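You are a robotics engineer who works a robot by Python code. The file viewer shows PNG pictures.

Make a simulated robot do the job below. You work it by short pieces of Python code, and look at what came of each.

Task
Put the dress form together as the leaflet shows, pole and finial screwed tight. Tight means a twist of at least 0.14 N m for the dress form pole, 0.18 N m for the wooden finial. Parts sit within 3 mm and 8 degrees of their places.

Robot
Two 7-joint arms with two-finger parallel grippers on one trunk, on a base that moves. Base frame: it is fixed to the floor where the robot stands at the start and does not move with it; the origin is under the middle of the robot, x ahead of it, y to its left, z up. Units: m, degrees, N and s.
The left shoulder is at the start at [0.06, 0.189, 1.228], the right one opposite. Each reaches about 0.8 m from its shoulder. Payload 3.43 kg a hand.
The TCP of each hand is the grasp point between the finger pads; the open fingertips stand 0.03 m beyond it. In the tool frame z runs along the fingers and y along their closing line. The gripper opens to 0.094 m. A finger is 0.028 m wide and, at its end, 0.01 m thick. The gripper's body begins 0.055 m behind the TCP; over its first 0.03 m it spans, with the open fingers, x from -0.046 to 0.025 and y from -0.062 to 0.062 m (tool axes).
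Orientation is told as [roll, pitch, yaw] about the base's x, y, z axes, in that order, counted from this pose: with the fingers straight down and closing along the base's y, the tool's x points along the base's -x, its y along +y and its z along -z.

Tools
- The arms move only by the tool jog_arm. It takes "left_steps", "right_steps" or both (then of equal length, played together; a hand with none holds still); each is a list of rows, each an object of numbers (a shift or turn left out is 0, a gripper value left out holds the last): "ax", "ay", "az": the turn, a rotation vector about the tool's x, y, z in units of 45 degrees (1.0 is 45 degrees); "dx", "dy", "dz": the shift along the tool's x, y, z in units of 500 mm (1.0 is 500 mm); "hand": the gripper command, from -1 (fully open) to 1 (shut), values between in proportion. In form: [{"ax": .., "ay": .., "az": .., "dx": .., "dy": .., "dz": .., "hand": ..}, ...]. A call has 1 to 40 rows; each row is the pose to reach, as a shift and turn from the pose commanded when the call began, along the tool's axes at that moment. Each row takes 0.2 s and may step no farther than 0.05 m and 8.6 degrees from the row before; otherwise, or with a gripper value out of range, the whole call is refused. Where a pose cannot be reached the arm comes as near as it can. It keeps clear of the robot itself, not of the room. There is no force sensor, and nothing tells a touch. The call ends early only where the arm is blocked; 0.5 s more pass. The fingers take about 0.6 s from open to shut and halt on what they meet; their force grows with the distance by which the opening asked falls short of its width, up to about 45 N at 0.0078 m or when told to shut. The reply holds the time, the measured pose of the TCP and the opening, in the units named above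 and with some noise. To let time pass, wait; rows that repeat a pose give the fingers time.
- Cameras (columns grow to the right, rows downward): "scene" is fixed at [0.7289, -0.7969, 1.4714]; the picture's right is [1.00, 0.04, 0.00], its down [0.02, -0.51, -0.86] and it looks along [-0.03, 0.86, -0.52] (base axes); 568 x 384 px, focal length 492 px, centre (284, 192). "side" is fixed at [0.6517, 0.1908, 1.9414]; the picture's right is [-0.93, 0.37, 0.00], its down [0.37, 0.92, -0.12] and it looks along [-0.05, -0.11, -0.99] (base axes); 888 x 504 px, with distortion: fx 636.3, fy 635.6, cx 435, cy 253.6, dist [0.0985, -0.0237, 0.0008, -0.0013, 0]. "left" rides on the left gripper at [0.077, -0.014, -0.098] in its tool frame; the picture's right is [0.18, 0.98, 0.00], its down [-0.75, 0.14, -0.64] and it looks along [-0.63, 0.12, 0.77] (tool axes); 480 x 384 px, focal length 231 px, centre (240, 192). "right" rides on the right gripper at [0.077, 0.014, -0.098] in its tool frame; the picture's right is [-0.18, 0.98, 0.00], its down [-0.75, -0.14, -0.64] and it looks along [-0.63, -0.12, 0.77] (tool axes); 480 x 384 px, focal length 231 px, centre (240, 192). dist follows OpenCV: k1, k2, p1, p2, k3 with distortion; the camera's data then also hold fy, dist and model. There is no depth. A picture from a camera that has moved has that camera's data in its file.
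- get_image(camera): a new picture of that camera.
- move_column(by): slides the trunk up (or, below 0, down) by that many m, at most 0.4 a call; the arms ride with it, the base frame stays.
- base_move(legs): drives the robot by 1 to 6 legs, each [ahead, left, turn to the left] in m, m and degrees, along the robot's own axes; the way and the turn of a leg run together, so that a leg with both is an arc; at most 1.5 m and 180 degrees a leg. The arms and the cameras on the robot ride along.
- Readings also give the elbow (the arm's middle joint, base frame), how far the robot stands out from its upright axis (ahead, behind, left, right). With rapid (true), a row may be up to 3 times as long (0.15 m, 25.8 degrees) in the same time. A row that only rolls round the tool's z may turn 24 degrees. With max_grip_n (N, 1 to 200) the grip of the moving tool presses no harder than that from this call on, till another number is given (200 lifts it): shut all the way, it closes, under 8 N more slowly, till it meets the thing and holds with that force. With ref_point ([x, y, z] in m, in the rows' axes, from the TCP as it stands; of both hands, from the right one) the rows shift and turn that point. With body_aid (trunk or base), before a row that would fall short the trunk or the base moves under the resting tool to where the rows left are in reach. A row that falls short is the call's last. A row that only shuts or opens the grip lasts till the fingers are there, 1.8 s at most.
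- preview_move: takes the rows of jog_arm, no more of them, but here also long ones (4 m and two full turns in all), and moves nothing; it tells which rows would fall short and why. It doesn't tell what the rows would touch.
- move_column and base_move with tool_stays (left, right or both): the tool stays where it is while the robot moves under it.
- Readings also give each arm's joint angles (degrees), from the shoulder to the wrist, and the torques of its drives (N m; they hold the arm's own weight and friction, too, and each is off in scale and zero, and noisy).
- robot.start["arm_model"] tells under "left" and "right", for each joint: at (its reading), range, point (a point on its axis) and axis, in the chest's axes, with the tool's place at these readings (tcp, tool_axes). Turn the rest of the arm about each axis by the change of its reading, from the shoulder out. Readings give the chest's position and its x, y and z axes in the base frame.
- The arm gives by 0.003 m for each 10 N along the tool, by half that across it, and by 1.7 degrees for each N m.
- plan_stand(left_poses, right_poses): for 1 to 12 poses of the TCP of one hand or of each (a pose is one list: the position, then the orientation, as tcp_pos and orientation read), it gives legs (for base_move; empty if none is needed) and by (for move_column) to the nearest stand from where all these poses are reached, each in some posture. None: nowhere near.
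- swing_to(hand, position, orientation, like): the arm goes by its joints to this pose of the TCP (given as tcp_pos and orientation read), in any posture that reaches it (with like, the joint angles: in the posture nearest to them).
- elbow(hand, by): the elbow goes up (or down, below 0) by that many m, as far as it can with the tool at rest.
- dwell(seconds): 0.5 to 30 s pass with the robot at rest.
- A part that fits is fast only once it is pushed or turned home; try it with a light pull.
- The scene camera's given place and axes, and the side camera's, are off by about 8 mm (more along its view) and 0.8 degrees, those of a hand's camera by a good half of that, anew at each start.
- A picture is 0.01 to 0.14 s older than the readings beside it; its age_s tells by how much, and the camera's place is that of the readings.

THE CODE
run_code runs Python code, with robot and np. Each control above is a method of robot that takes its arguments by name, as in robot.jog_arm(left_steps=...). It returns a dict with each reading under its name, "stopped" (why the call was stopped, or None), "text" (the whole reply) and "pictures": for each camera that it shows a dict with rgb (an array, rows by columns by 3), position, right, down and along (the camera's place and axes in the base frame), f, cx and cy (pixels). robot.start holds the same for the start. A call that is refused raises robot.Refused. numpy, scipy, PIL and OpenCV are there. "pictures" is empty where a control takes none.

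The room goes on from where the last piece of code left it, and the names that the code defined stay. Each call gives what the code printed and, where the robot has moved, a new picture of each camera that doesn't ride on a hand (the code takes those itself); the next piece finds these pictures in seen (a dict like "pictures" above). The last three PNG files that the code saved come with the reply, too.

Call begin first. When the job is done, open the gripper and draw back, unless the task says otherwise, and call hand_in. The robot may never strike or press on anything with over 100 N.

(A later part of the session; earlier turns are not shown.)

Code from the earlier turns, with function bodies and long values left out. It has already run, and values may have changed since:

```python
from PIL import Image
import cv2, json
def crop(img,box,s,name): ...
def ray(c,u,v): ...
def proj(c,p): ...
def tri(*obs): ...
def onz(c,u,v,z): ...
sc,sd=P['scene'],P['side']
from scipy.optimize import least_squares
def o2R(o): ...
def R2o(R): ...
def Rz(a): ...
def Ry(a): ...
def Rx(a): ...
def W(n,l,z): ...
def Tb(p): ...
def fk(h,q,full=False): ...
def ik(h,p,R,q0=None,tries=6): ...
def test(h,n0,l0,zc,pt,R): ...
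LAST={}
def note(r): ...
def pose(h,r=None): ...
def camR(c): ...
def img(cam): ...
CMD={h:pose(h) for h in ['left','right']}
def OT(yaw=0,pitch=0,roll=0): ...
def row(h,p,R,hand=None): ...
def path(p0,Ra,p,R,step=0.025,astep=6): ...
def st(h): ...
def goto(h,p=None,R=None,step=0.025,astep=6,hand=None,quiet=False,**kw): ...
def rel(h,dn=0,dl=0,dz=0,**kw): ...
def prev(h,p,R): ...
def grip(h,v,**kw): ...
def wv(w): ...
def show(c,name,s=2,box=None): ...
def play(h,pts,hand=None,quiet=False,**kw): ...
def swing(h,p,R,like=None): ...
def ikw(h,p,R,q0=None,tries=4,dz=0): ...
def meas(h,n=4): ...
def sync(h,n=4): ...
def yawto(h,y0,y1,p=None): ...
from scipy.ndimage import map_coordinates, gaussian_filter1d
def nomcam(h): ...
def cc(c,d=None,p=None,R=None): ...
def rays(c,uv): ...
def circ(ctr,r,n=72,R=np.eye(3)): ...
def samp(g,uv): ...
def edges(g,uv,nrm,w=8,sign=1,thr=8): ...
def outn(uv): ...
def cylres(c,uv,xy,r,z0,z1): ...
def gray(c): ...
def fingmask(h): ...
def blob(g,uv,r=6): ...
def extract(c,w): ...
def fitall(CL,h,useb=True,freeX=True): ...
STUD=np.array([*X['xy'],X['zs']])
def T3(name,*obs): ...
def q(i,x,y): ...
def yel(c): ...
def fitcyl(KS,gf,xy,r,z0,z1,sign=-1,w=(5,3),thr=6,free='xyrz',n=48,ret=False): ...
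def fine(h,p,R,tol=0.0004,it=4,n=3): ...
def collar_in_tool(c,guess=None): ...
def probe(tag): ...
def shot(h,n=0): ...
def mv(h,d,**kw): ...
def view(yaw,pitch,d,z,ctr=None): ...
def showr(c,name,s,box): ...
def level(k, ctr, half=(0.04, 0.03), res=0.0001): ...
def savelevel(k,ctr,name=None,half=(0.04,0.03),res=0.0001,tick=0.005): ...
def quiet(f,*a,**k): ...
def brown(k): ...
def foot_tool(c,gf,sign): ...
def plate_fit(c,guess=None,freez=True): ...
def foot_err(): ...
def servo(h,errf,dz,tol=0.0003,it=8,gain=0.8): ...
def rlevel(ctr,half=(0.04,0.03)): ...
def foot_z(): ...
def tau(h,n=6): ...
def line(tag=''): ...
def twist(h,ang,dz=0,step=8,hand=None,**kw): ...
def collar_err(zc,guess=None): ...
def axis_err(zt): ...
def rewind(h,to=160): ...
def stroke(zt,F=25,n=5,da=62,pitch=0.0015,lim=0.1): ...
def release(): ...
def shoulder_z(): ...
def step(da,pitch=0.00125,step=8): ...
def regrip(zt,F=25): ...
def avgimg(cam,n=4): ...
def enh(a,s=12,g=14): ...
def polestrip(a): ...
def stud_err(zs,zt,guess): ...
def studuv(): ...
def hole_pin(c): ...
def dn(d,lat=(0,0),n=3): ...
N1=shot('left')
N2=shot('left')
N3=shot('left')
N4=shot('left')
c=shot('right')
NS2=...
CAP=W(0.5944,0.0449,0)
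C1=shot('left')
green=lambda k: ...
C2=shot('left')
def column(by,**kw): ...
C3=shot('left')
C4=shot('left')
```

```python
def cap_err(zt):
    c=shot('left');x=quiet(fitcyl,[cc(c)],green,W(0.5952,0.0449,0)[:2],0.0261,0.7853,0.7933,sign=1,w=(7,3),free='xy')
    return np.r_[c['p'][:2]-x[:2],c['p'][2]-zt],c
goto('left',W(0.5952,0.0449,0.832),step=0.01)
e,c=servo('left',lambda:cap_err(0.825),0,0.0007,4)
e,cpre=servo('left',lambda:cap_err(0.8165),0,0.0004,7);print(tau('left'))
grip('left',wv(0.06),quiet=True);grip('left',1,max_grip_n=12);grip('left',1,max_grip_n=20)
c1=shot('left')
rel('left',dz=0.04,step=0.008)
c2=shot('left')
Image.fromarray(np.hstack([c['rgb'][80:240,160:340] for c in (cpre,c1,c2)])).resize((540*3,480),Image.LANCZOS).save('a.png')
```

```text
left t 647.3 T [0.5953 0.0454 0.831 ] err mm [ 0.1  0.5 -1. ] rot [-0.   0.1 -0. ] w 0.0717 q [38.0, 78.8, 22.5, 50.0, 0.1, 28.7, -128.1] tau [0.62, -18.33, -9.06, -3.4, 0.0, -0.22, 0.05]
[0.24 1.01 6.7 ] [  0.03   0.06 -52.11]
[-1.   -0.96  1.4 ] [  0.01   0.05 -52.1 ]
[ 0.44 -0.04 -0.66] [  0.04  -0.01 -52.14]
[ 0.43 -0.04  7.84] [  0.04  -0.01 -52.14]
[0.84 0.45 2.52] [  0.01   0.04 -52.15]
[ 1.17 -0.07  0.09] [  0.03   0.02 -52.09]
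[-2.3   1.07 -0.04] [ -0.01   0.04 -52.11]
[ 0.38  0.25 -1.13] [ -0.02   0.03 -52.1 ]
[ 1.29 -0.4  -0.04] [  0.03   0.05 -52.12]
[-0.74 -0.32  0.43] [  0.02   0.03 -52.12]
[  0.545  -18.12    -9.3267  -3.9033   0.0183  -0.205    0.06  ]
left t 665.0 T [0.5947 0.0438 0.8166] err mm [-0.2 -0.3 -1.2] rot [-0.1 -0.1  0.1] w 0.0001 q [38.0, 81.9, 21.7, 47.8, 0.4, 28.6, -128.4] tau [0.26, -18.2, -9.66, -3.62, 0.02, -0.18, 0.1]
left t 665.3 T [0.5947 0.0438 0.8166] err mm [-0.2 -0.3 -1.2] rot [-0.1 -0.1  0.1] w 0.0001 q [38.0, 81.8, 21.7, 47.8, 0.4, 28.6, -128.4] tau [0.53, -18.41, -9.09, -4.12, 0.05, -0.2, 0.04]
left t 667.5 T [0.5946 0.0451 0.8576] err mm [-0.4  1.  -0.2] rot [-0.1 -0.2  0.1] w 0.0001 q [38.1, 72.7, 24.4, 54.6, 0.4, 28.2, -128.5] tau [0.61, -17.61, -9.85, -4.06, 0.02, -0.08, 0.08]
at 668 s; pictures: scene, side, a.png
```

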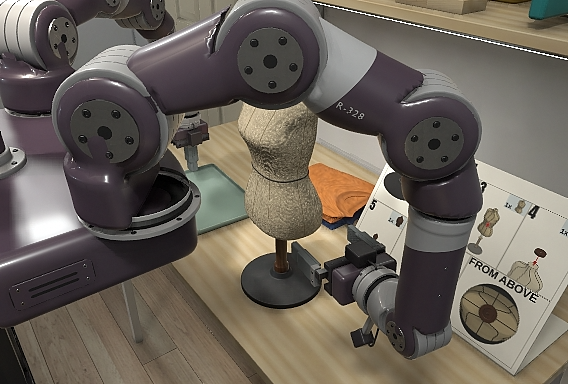

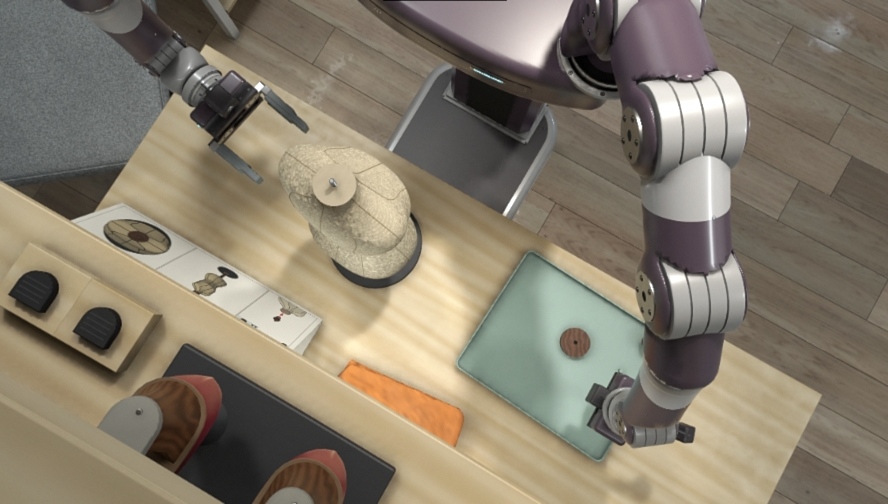

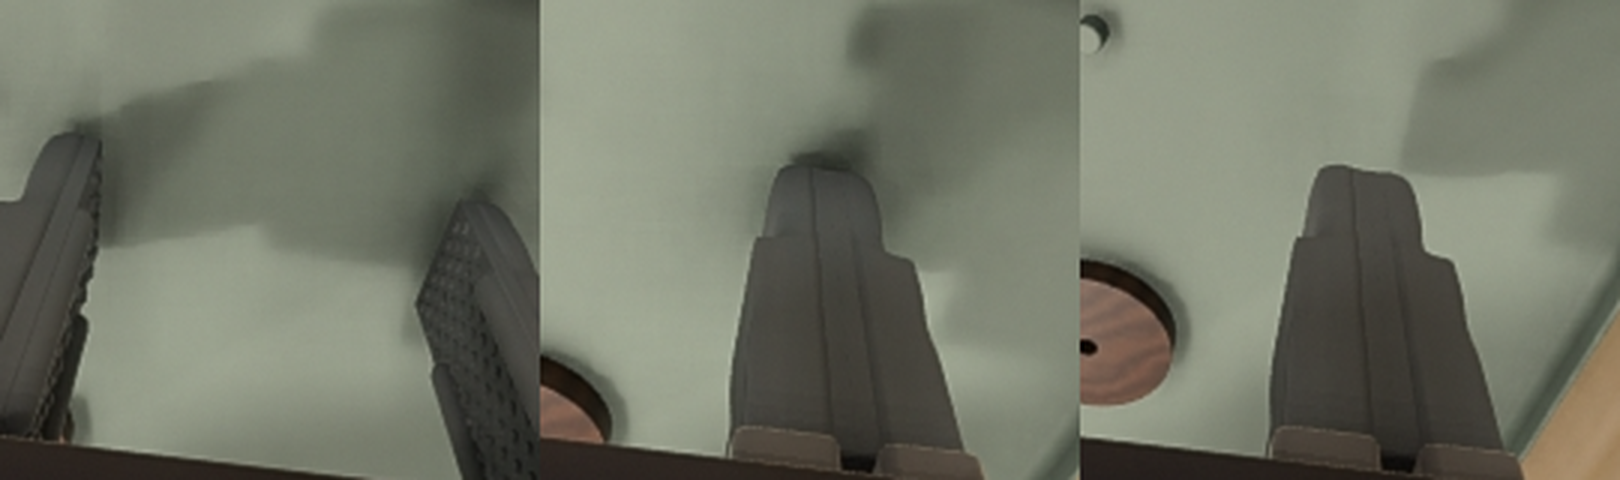

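```python
grip('left',wv(0.072),max_grip_n=200)
print(Tb(onz(sd,575.5,343,0.79)),Tb(onz(sd,595,398,0.79)))
goto('left',W(0.53,0.02,0.97))
S1=shot('left');show(S1,'a.png',3)
show(cpre,'b.png',2)
```

```text
left t 668.7 T [0.5946 0.0453 0.8574] err mm [-0.3  1.2 -0.4] rot [-0.1  0.1 -0.2] w 0.0722 q [38.1, 72.9, 24.2, 54.5, 0.3, 28.4, -128.4] tau [0.68, -18.41, -9.38, -4.0, 0.04, -0.18, 0.09]
[ 0.5205 -0.0246  0.79  ] [0.5869 0.05   0.79  ]
left t 670.4 T [0.5295 0.0212 0.9686] err mm [-0.5  1.2 -1.4] rot [ 0.  -0.1 -0. ] w 0.0722 q [41.1, 41.5, 35.0, 82.5, 0.4, 20.8, -131.5] tau [0.4, -14.96, -9.33, -3.87, -0.05, -0.1, 0.14]
at 671 s; pictures: scene, side, a.png, b.png
```

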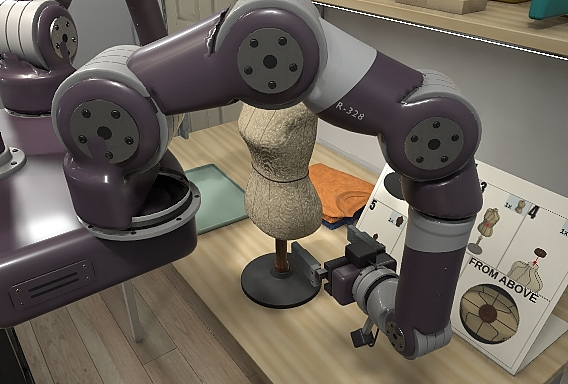

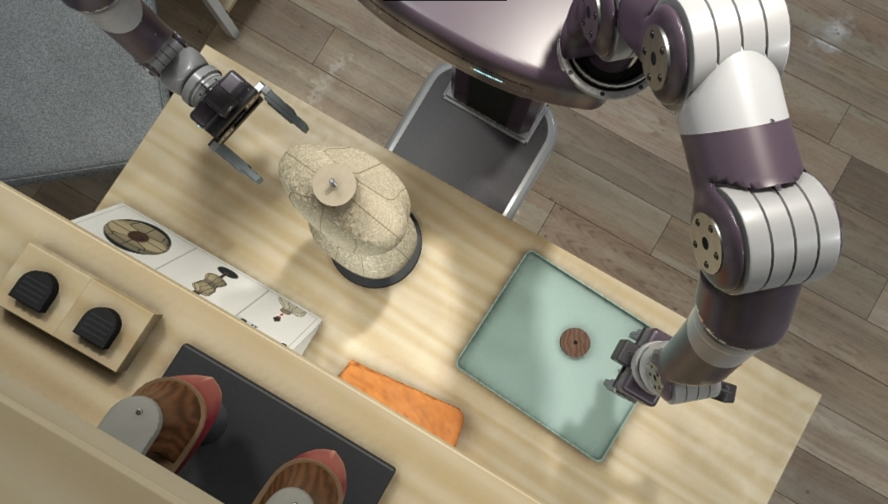

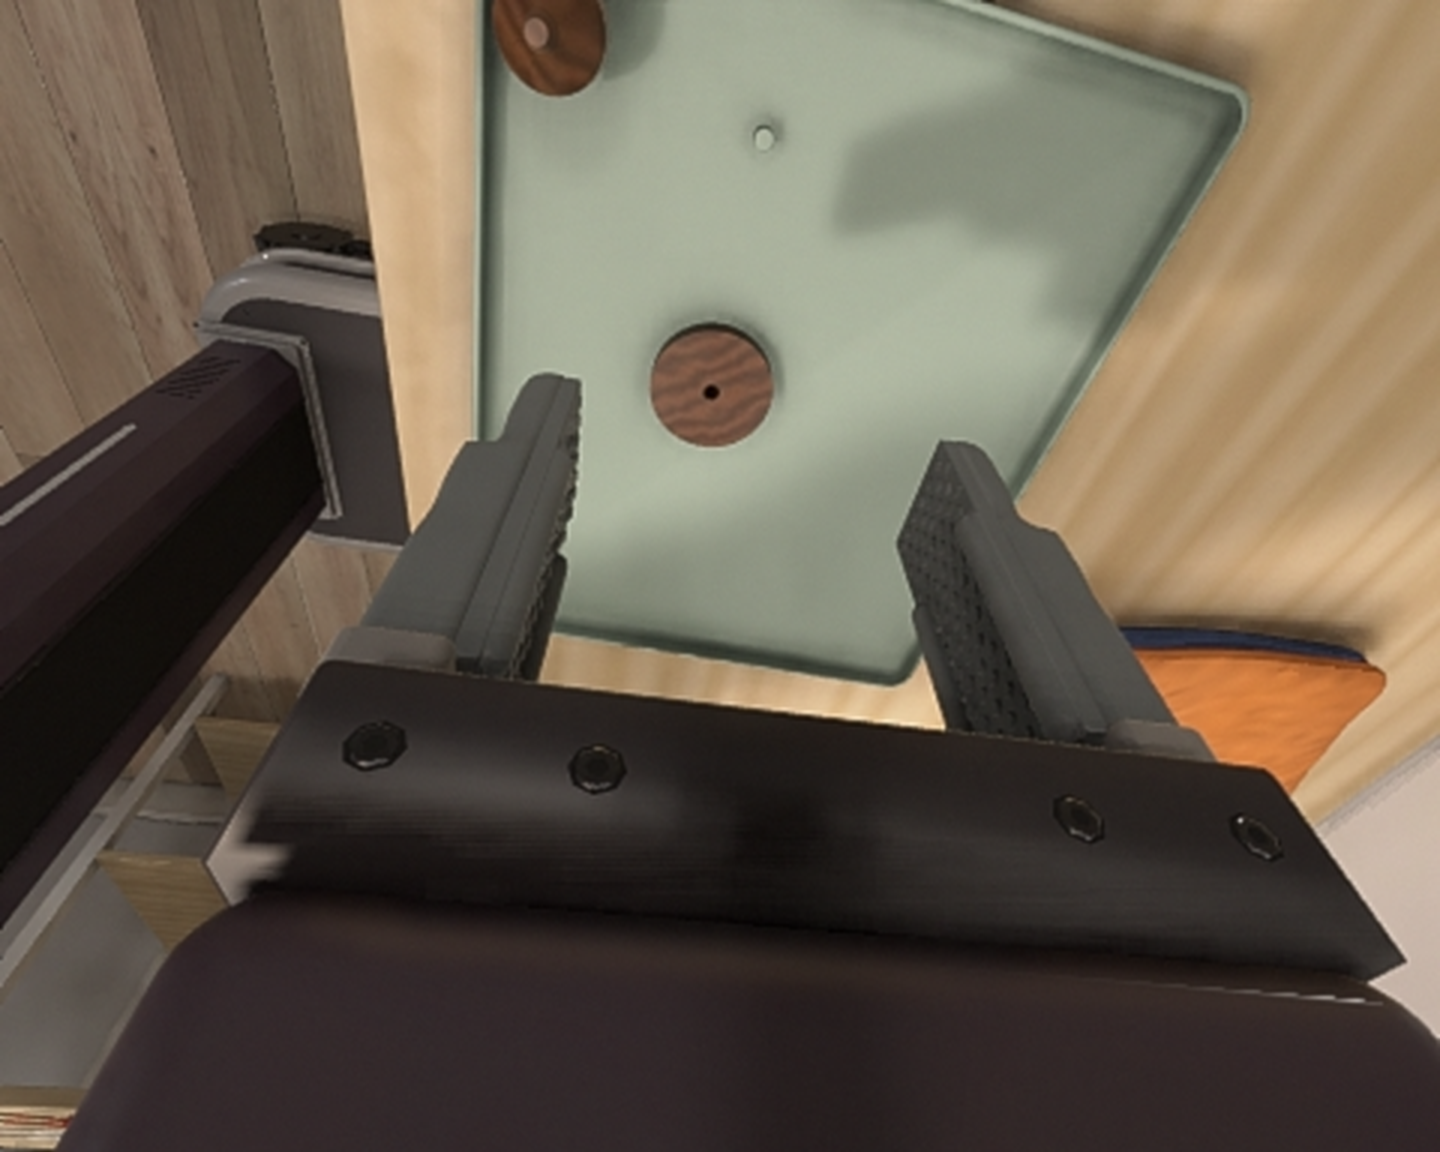

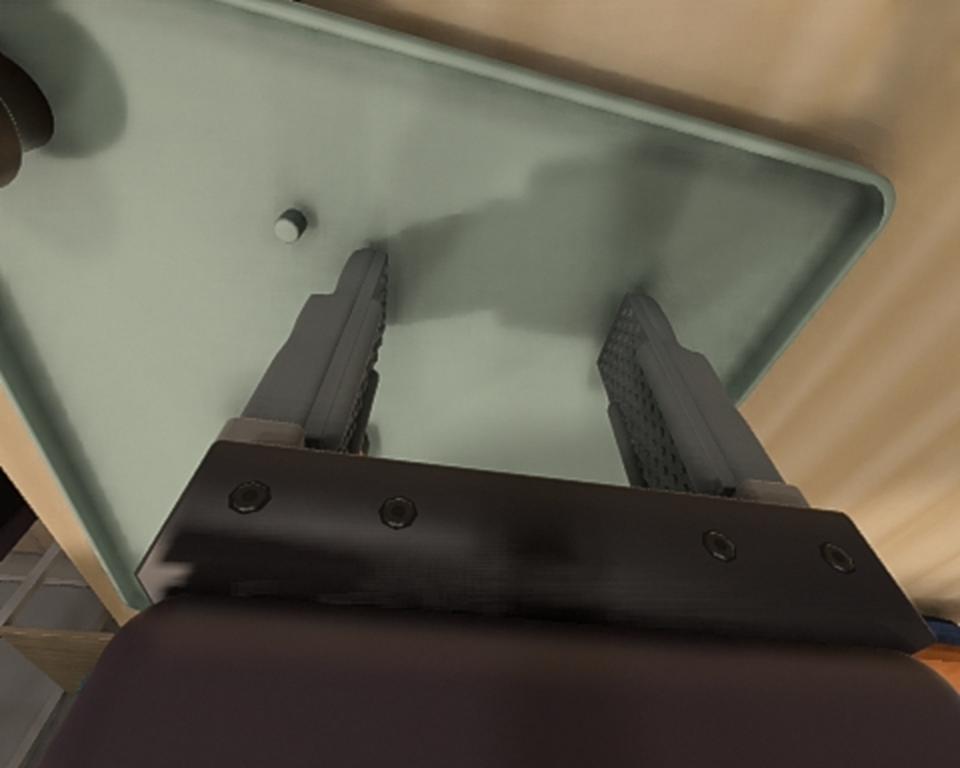

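```python
CAP=onz(cc(S1),711/3,392/3,0.7933);print(Tb(CAP))
def cap_err(zt):
    c=shot('left');x,E=quiet(fitcyl,[cc(c)],green,CAP[:2],0.0261,0.7853,0.7933,sign=1,w=(7,3),free='xy',ret=True)
    res=np.abs(cylres(cc(c),E[0],x[:2],0.0261,0.7853,0.7933)) if len(E[0]) else np.array([9.])
    LAST['c']=c
    if (res<0.7).sum()<25: show(c,'a.png',2);raise RuntimeError('cap not seen')
    return np.r_[c['p'][:2]-x[:2],c['p'][2]-zt],c
goto('left',np.r_[CAP[:2],0.86],step=0.015)
e,c=servo('left',lambda:cap_err(0.828),0,0.0008,4)
e,cpre=servo('left',lambda:cap_err(0.8165),0,0.0005,7)
show(cpre,'a.png',4,(140,60,360,250))
```

```text
[ 0.528  -0.0302  0.7933]
left t 673.1 T [ 0.528  -0.0299  0.8583] err mm [-0.1  0.3 -1.7] rot [-0.1 -0.  -0. ] w 0.0722 q [35.2, 57.2, 39.3, 74.3, 0.6, 9.0, -125.8] tau [0.93, -15.86, -7.62, -2.46, 0.1, -0.28, 0.04]
[-0.9   0.03 30.82] [  0.15   0.03 -52.08]
[0.62 1.58 7.58] [  0.09  -0.06 -52.12]
[ 0.79 -0.08  1.73] [  0.08  -0.02 -52.08]
[-0.6   0.32 -0.31] [  0.13  -0.07 -52.09]
[-0.58  0.3  11.14] [  0.08  -0.07 -52.08]
[-0.69 -0.95  1.15] [  0.09   0.   -52.13]
[0.6  0.33 0.39] [  0.16   0.01 -52.09]
[-0.54 -0.37  0.07] [  0.1   -0.08 -52.12]
[-0.55  0.4   0.31] [  0.11  -0.08 -52.12]
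[ 0.39  0.05 -0.25] [  0.16  -0.02 -52.08]
at 682 s; pictures: scene, side, a.png
```

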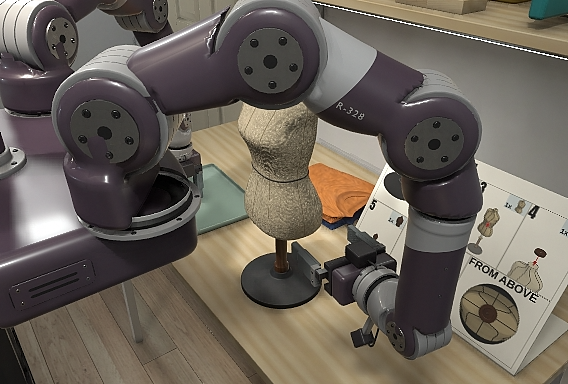

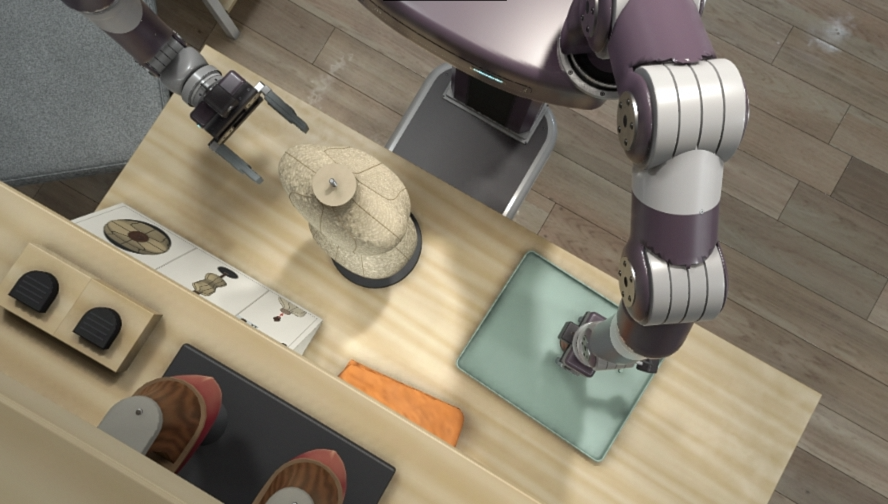

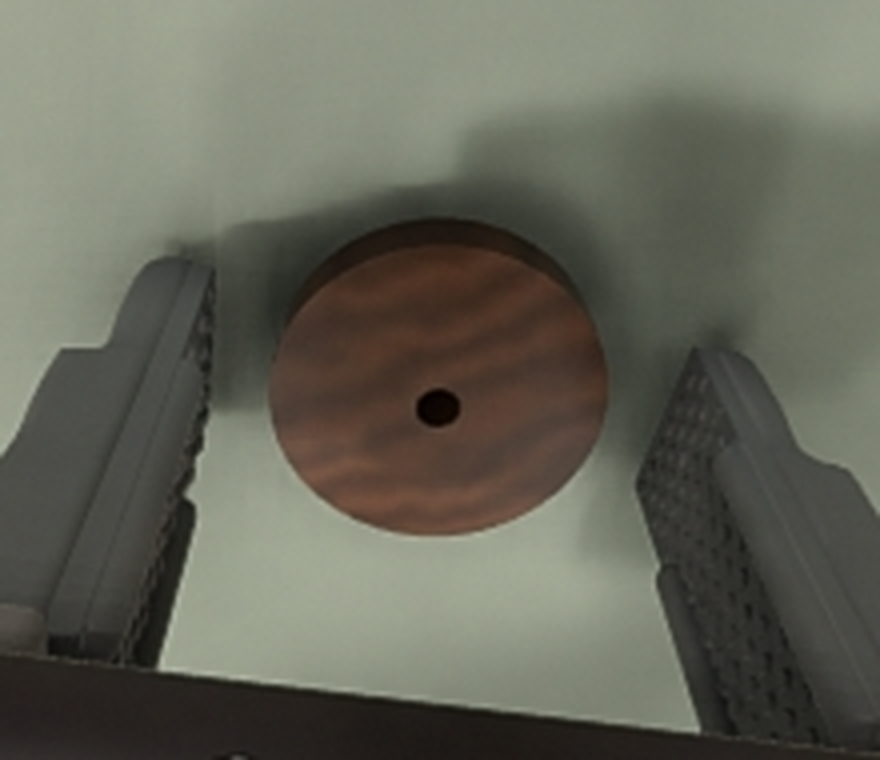

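```python
e,cpre=cap_err(0.8165);print(Tb(e)*1000)
grip('left',wv(0.06),quiet=True);grip('left',1,max_grip_n=12);grip('left',1,max_grip_n=20)
c1=shot('left')
rel('left',dz=0.04,step=0.008)
c2=shot('left')
Image.fromarray(np.hstack([c['rgb'][80:240,160:340] for c in (cpre,c1,c2)])).resize((540*3,480),Image.LANCZOS).save('a.png')
```

```text
[ 0.3851  0.0613 -0.255 ]
left t 684.5 T [ 0.529  -0.0297  0.8163] err mm [-0.   1.4 -1.1] rot [-0.3 -0.3  0. ] w 0.05 q [35.4, 66.2, 37.8, 67.2, 2.9, 8.7, -128.2] tau [0.66, -15.32, -7.65, -2.13, 0.04, -0.15, 0.05]
left t 684.7 T [ 0.5289 -0.0297  0.8161] err mm [-0.1  1.5 -1.3] rot [-0.2 -0.3  0. ] w 0.0497 q [35.4, 66.3, 37.7, 67.2, 2.6, 8.7, -127.9] tau [1.09, -14.46, -6.91, -1.86, 0.09, -0.18, 0.08]
left t 686.8 T [ 0.5284 -0.0303  0.8571] err mm [-0.6  0.9 -0.3] rot [-0.4 -0.2  0. ] w 0.0497 q [35.3, 57.5, 39.3, 73.9, 2.5, 9.2, -127.8] tau [0.67, -15.26, -8.47, -2.38, 0.03, -0.13, 0.05]
at 687 s; pictures: scene, side, a.png
```

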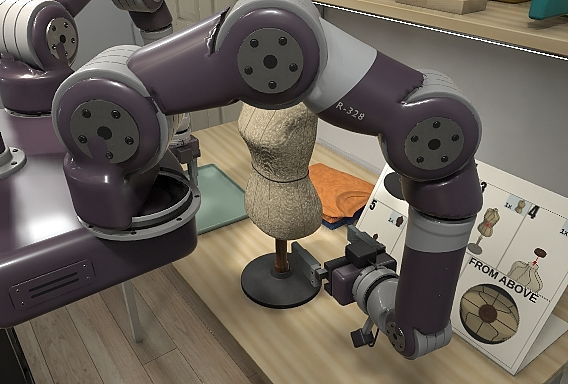

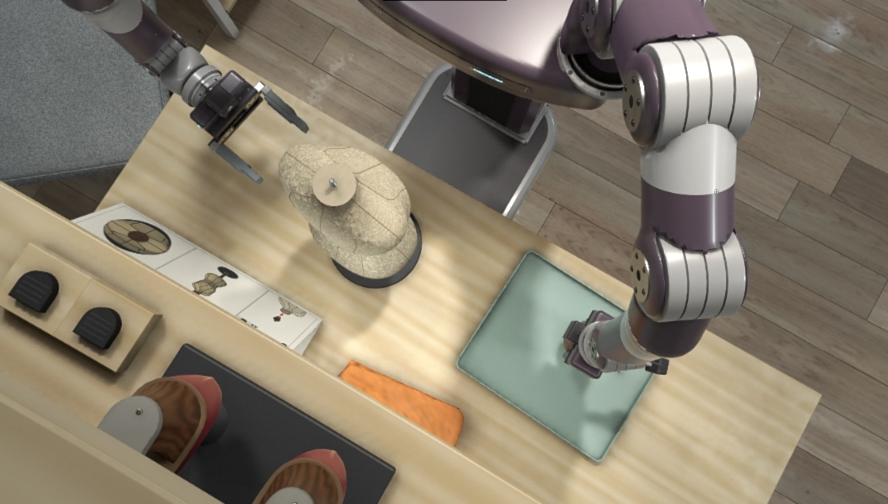

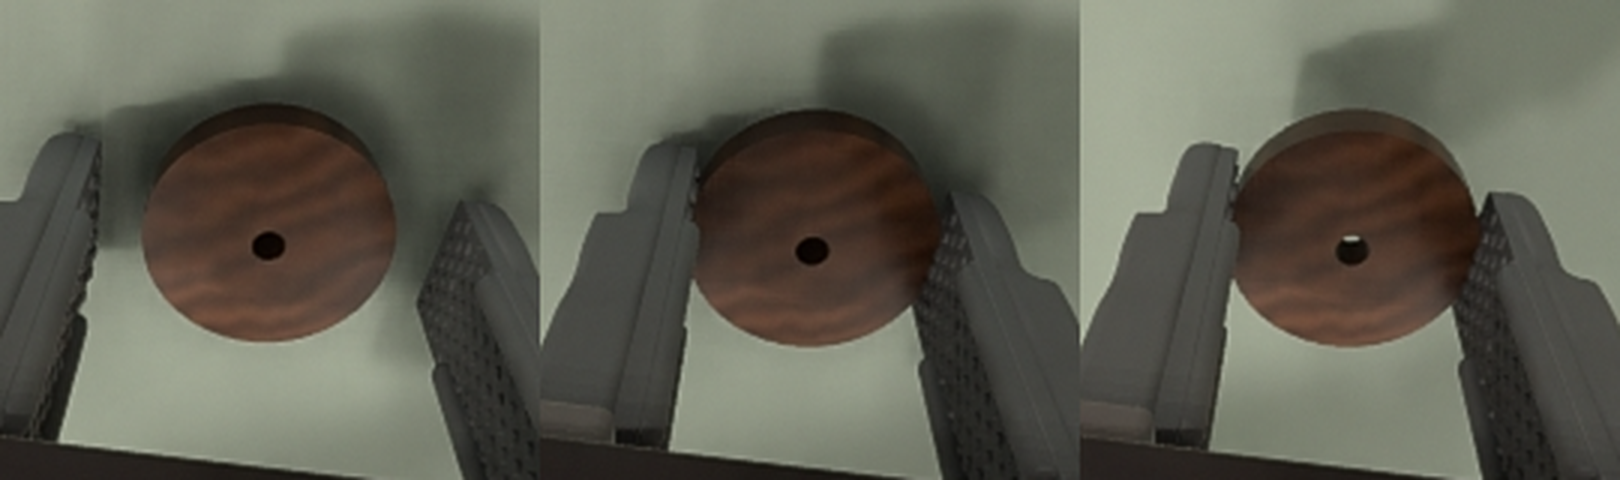

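```python
goto('left',W(0.54,-0.05,1.12))
column(0.125)
goto('left',W(0.552,-0.17,1.33),OT(-50))
def ikinfo(h,p,R):
    e,qq=ikw(h,p,R,LAST['r'][h+'_joint angles'],2);r=LAST['r'];C=np.array(r['chest axes']).T
    pts=fk(h,qq,True)[2];w=[Tb(np.array(r['chest position'])+C@x) for x in pts[[3,5]]];return e,qq,np.round(w[0],2),np.round(w[1],2)
for yaw,pitch,d,z in [(90,62,.12,1.29),(90,80,.12,1.30),(75,62,.12,1.29),(60,62,.10,1.29),(50,62,.09,1.29),(100,62,.12,1.29),(90,70,.14,1.27)]:
    print(yaw,pitch,ikinfo('right',*view(yaw,pitch,d,z)))
```

```text
left t 690.5 T [ 0.5365 -0.0502  1.1199] err mm [-3.5 -0.2 -0.1] rot [-0.4 -0.3  0. ] w 0.0497 q [32.2, 15.6, 30.8, 99.5, 0.7, 33.9, -122.8] tau [0.7, -12.03, -9.47, -4.18, 0.0, -0.22, 0.15]
chest [0.3973, -0.2354, 1.415] [ 0.5364 -0.0491  1.2438] [ 0.5186 -0.6168  1.116 ]
left t 697.5 T [ 0.5523 -0.1722  1.3285] err mm [ 0.3 -2.2 -1.5] rot [ 0.4 -0.2 -0.1] w 0.0497 q [12.0, 2.9, 25.0, 106.6, -0.3, 45.2, -61.9] tau [0.68, -9.4, -9.17, -5.1, 0.02, -0.13, 0.0]
90 62 (0.0, array([  18.8,   23.6,   30.8,  104.6, -117.5,  -70.3,   21. ]), array([ 0.43, -0.69,  1.63]), array([ 0.55, -0.73,  1.39]))
90 80 (0.0, array([  22.1,   32.1,   33. ,   99.2, -113.9,  -86.1,   14.5]), array([ 0.45, -0.71,  1.59]), array([ 0.55, -0.75,  1.34]))
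75 62 (0.0, array([  22.2,   16.4,   32.5,  121.8, -101.9,  -63.5,   10.3]), array([ 0.4 , -0.69,  1.65]), array([ 0.47, -0.72,  1.39]))
60 62 (0.0, array([ 16.1,   9.4,  37.1, 135.4, -75.1, -62.5,  -2.1]), array([ 0.39, -0.67,  1.66]), array([ 0.41, -0.67,  1.39]))
50 62 (0.0, array([  6.5,   6.7,  39.8, 142.3, -53.1, -67.1,  -8. ]), array([ 0.39, -0.64,  1.66]), array([ 0.38, -0.64,  1.39]))
100 62 (0.0, array([  15.7,   29.4,   29.3,   93. , -125.2,  -76.6,   26. ]), array([ 0.45, -0.68,  1.61]), array([ 0.6 , -0.73,  1.39]))
90 70 (0.0, array([  23.7,   32.2,   31.9,   99.2, -118.2,  -77.3,   15.6]), array([ 0.45, -0.72,  1.59]), array([ 0.55, -0.76,  1.34]))
at 698 s; pictures: scene, side
```

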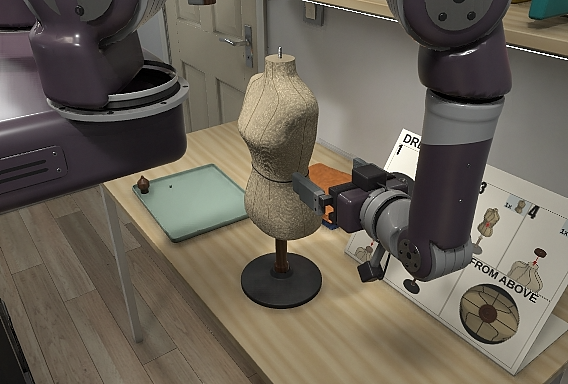

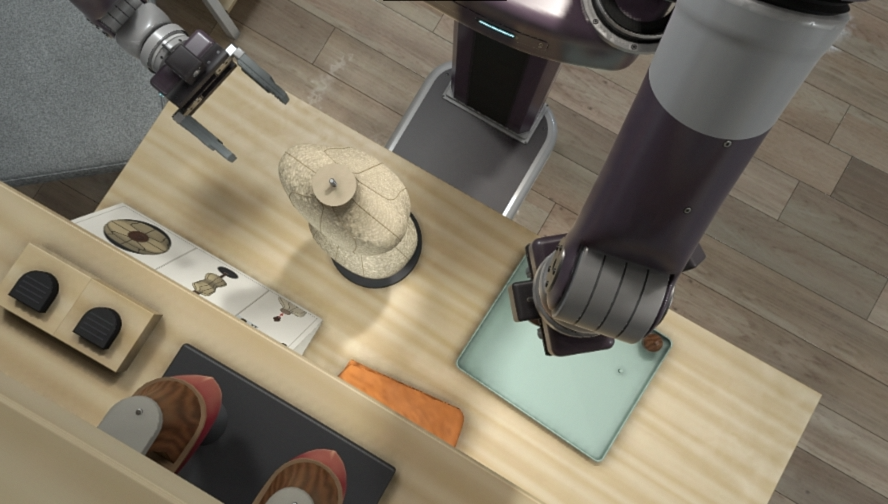

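```python
NXY=np.array([*NS2[:2],0])
goto('right',*view(85,75,0.19,1.29))
goto('right',*view(92,68,0.12,1.295))
goto('left',NXY+[0,0,1.335],OT(-15))
L1=shot('left');show(L1,'b.png',5,(160,60,340,220))
goto('left',NXY+[0,0,1.302],step=0.008)
V1=shot('right');L2=shot('left')
NT=np.array([*NS2[:2],1.265])
savelevel(cc(V1),NT,'a.png',half=(0.045,0.03));show(L2,'c.png',5,(160,60,340,220))
```

```text
right t 700.1 T [ 0.5344 -0.6201  1.2902] err mm [-1.3 -1.   0.2] rot [ 0.3 -0.1  0.2] w 0.0943 q [34.6, 30.2, 33.5, 99.3, -122.3, -83.9, 14.6] tau [0.29, -11.05, -7.86, -1.81, 0.26, -1.22, 0.02]
right t 701.3 T [ 0.5549 -0.5524  1.2955] err mm [-1.5 -2.5  0.5] rot [-0.1 -0.1  0.5] w 0.0943 q [20.2, 26.6, 31.7, 100.1, -118.7, -77.2, 20.2] tau [0.23, -11.2, -7.62, -2.26, 0.48, -1.11, -0.06]
left t 704.6 T [ 0.5519 -0.4296  1.3323] err mm [-0.9 -0.1 -2.7] rot [0.1 0.2 0. ] w 0.0497 q [-30.0, 10.5, 22.5, 97.4, -0.1, 49.7, 15.1] tau [0.95, -11.92, -9.4, -4.92, 0.08, -0.17, 0.11]
left t 706.5 T [ 0.5541 -0.4306  1.2997] err mm [ 1.2 -1.1 -2.3] rot [ 0.1  0.2 -0.1] w 0.0497 q [-30.3, 13.1, 25.0, 97.6, -0.2, 44.4, 15.4] tau [-0.17, -12.17, -8.9, -4.37, 0.01, -0.23, 0.16]
at 707 s; pictures: scene, side, b.png, a.png, c.png
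```

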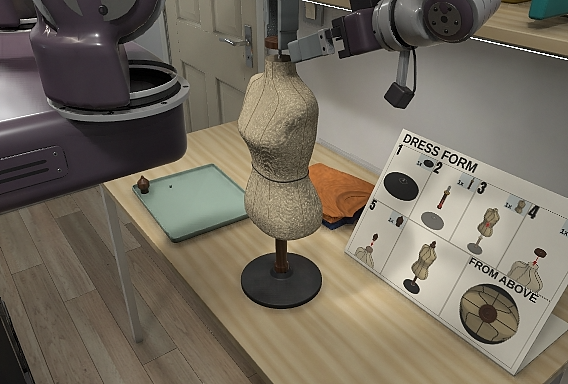

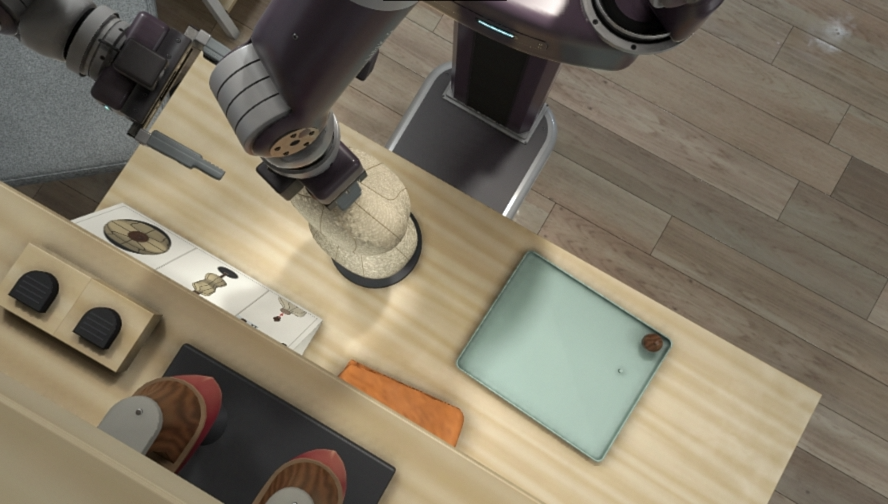

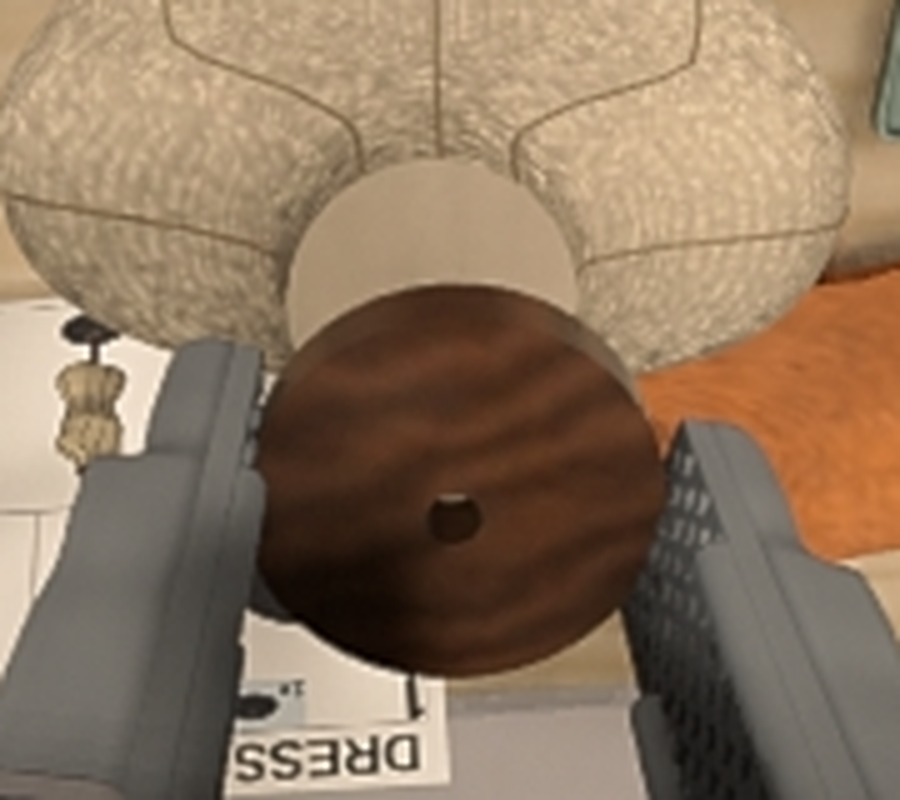

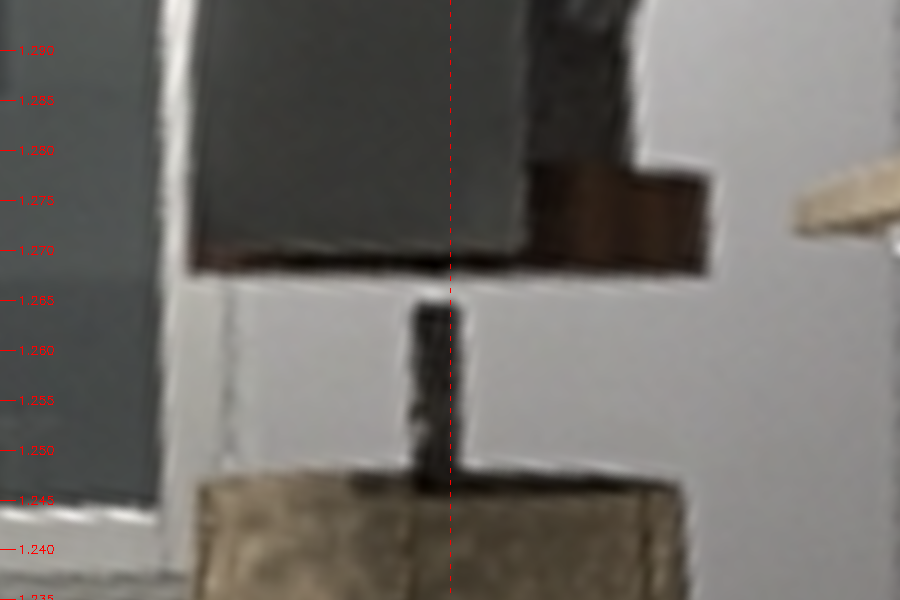

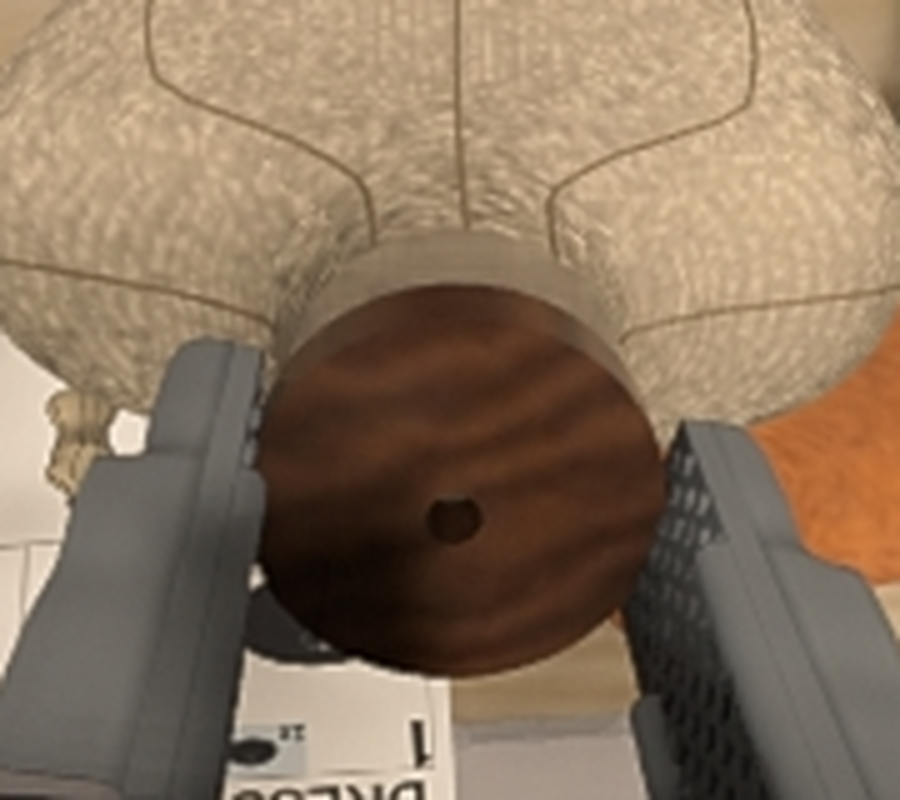

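```python
k=cc(L2)
pts=[onz(k,160+u/5,60+v/5,1.2463) for u,v in [(275,335),(622,335),(375,246),(466,229),(553,250)]]
pts=np.array(pts);r=least_squares(lambda v:np.linalg.norm(pts[:,:2]-v,axis=1)-0.0238,NS2[:2]);print(Tb([*r.x,0]),r.fun*1000)
h=onz(k,160+454/5,60+520/5,1.278);print('cap-neck',Tb(h-[*r.x,0])*1000)
rt1=level(cc(V1),NT)[1]
goto('right',*view(60,66,0.11,1.295),quiet=True)
V2=shot('right');im,rt2=savelevel(cc(V2),NT,'a.png',half=(0.045,0.03));print(Tb(rt1),Tb(rt2))
```

```text
[ 0.5529 -0.4297  0.    ] [ 1.866   1.4073 -0.6716 -0.7829  0.3572]
cap-neck [   1.4496   -0.4172 1278.    ]
[ 0.9997 -0.0261  0.    ] [ 0.8309 -0.5564  0.    ]
at 710 s; pictures: scene, side, a.png
```

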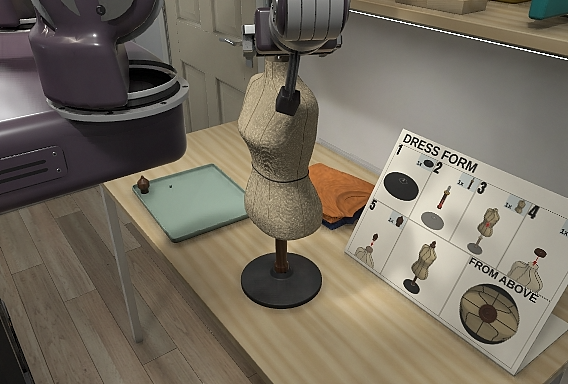

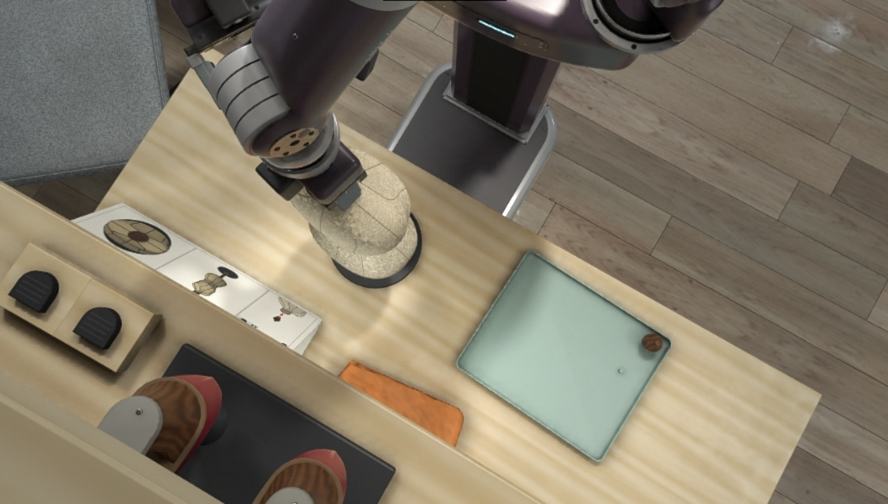

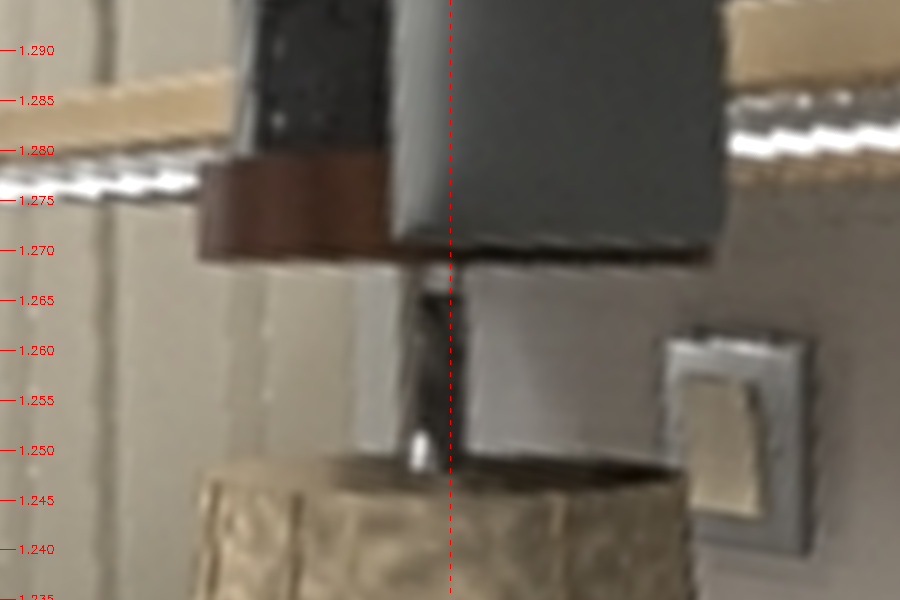

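```python
goto('right',*view(92,68,0.12,1.295),quiet=True)
def edge_at(prof,lo,hi,sign,s=4):
    d=gaussian_filter1d(prof,s,order=1)*sign;return lo+np.argmax(d[lo:hi])
def cap_meas():
    c=shot('right');im,rt=level(cc(c),NT,(0.045,0.03));g=im.astype(float).mean(2);LAST['c']=c
    yb=edge_at(g[:,560:680].mean(1),200,460,1)
    pr=g[yb-22:yb-8].mean(0);L=edge_at(pr,160,240,-1);Rr=edge_at(pr,660,760,1)
    pr=g[400:440].mean(0);sl=edge_at(pr,380,450,-1);sr=edge_at(pr,430,500,1)
    ys=edge_at(g[:,sl+12:sr-12].mean(1),yb+8,yb+120,-1)
    return ((L+Rr)/2-(sl+sr)/2)*1e-4,(ys-yb)*1e-4,(L,Rr,sl,sr,yb,ys)
def track(cref,cnew,box=(205,62,300,104),z=1.232):
    a=cref['rgb'].astype(np.float32).mean(2);b=cnew['rgb'].astype(np.float32).mean(2)
    m=np.zeros(a.shape,np.uint8);m[box[1]:box[3],box[0]:box[2]]=255
    f=lambda x:cv2.GaussianBlur(x,(0,0),0.8)-cv2.GaussianBlur(x,(0,0),4)
    t=f(a)[box[1]:box[3],box[0]:box[2]];res=cv2.matchTemplate(f(b)[box[1]-15:box[3]+15,box[0]-15:box[2]+15],t,cv2.TM_CCOEFF_NORMED)
    y,x=np.unravel_index(np.argmax(res),res.shape);sub=lambda v:0.5*(v[0]-v[2])/(v[0]-2*v[1]+v[2])
    du=x-15+sub(res[y,x-1:x+2]);dv=y-15+sub(res[y-1:y+2,x]);k=cc(cref);u,v=(box[0]+box[2])/2,(box[1]+box[3])/2
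    return onz(k,u,v,z)-onz(k,u+du,v+dv,z),res.max()
off0=np.array([0.0012,-0.0006])
for i in range(7):
    a,gap,dbg=cap_meas();d,sc_=track(L2,shot('left'));d=Tb(d)
    off=np.array([a,off0[1]+d[1]]);print(np.round(off*1000,2),'leftcam n',round((off0[0]+d[0])*1000,2),'gap',round(gap*1000,1),dbg,round(sc_,2))
    if np.abs(off).max()<0.00035:break
    mv('left',W(-off[0]*.7,-off[1]*.7,0))
savelevel(cc(LAST['c']),NT,'a.png',half=(0.045,0.03));
```

```text
[ 1.4  -0.66] leftcam n 1.36 gap 3.0 (np.int64(197), np.int64(715), np.int64(416), np.int64(468), np.int64(269), np.int64(299)) 0.97
[ 0.7  -0.34] leftcam n 0.94 gap 3.4 (np.int64(189), np.int64(709), np.int64(416), np.int64(468), np.int64(265), np.int64(299)) 0.91
[ 0.8  -0.34] leftcam n 0.94 gap 3.4 (np.int64(191), np.int64(709), np.int64(416), np.int64(468), np.int64(265), np.int64(299)) 0.9
[-0.1   0.31] leftcam n 0.02 gap 3.4 (np.int64(186), np.int64(695), np.int64(415), np.int64(468), np.int64(265), np.int64(299)) 0.96
at 717 s; pictures: scene, side, a.png
```

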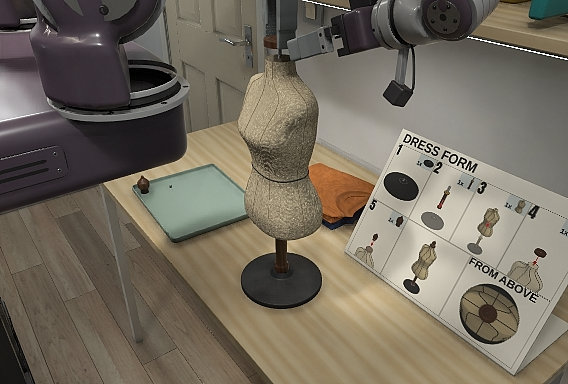

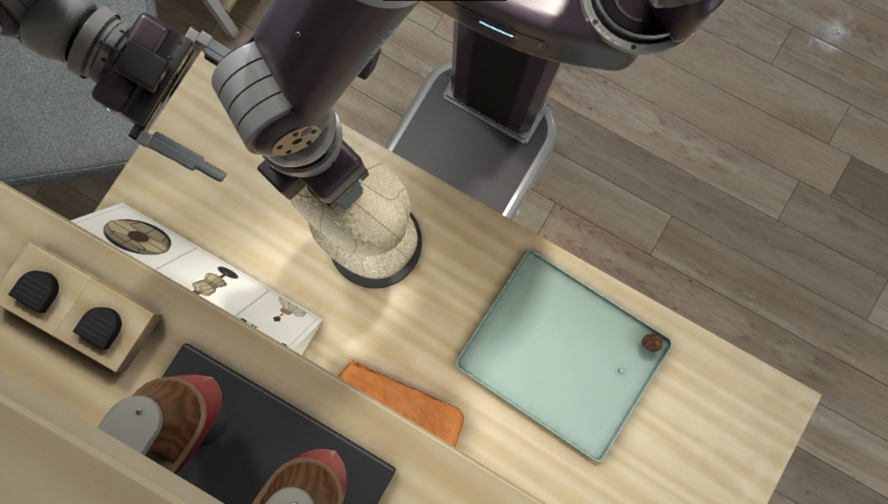

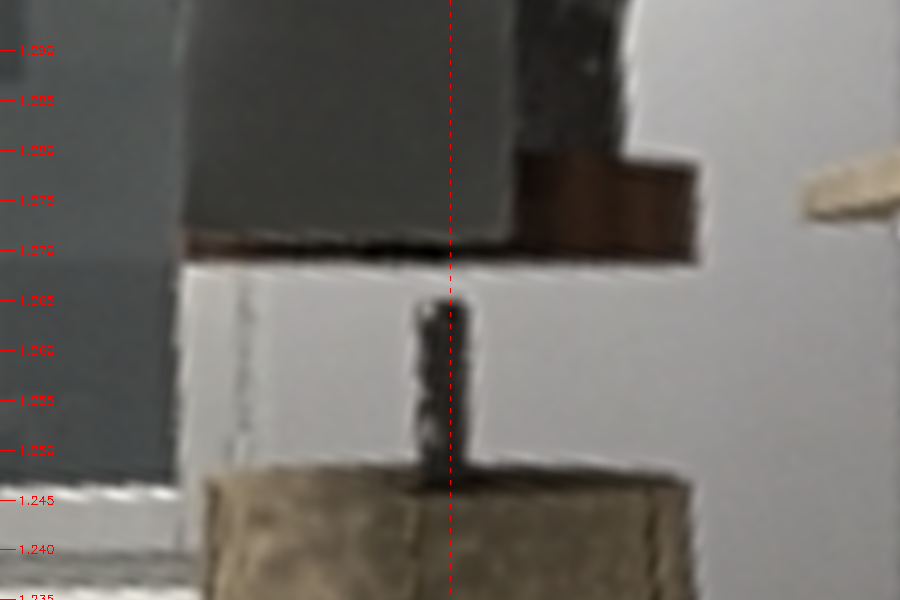

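```python
t0=tau('left',3);print(t0)
for i in range(3):
    p,t=dn(0.0025,n=2);a,gap,dbg=cap_meas();print('   ',round(a*1000,2),[int(v) for v in dbg])
    if t[1]-t0[1]>1.3: print('load');break
savelevel(cc(LAST['c']),NT,'a.png',half=(0.045,0.03));show(shot('left'),'c.png',5,(160,60,340,220))
```

```text
[  0.55   -11.99    -9.5033  -4.7967   0.0467  -0.1733   0.1133]
cmd 1.2995 [ 0.5517 -0.4301  1.2973] [ 0.1  0.2 22.8] [  0.66 -11.7   -9.72  -4.88   0.04  -0.17   0.07]
    -1.0 [177, 687, 416, 468, 292, 302]
cmd 1.2970 [ 0.5516 -0.43    1.2949] [ 0.1  0.2 22.9] [  0.66 -11.89  -9.68  -4.99   0.03  -0.13   0.09]
    0.05 [189, 695, 415, 468, 316, 435]
cmd 1.2945 [ 0.5504 -0.4287  1.2912] [ 0.1  0.2 22.9] [  0.6  -11.82  -9.64  -4.8    0.02  -0.15   0.04]
    -0.1 [187, 695, 416, 468, 348, 436]
at 725 s; pictures: scene, side, a.png, c.png
```

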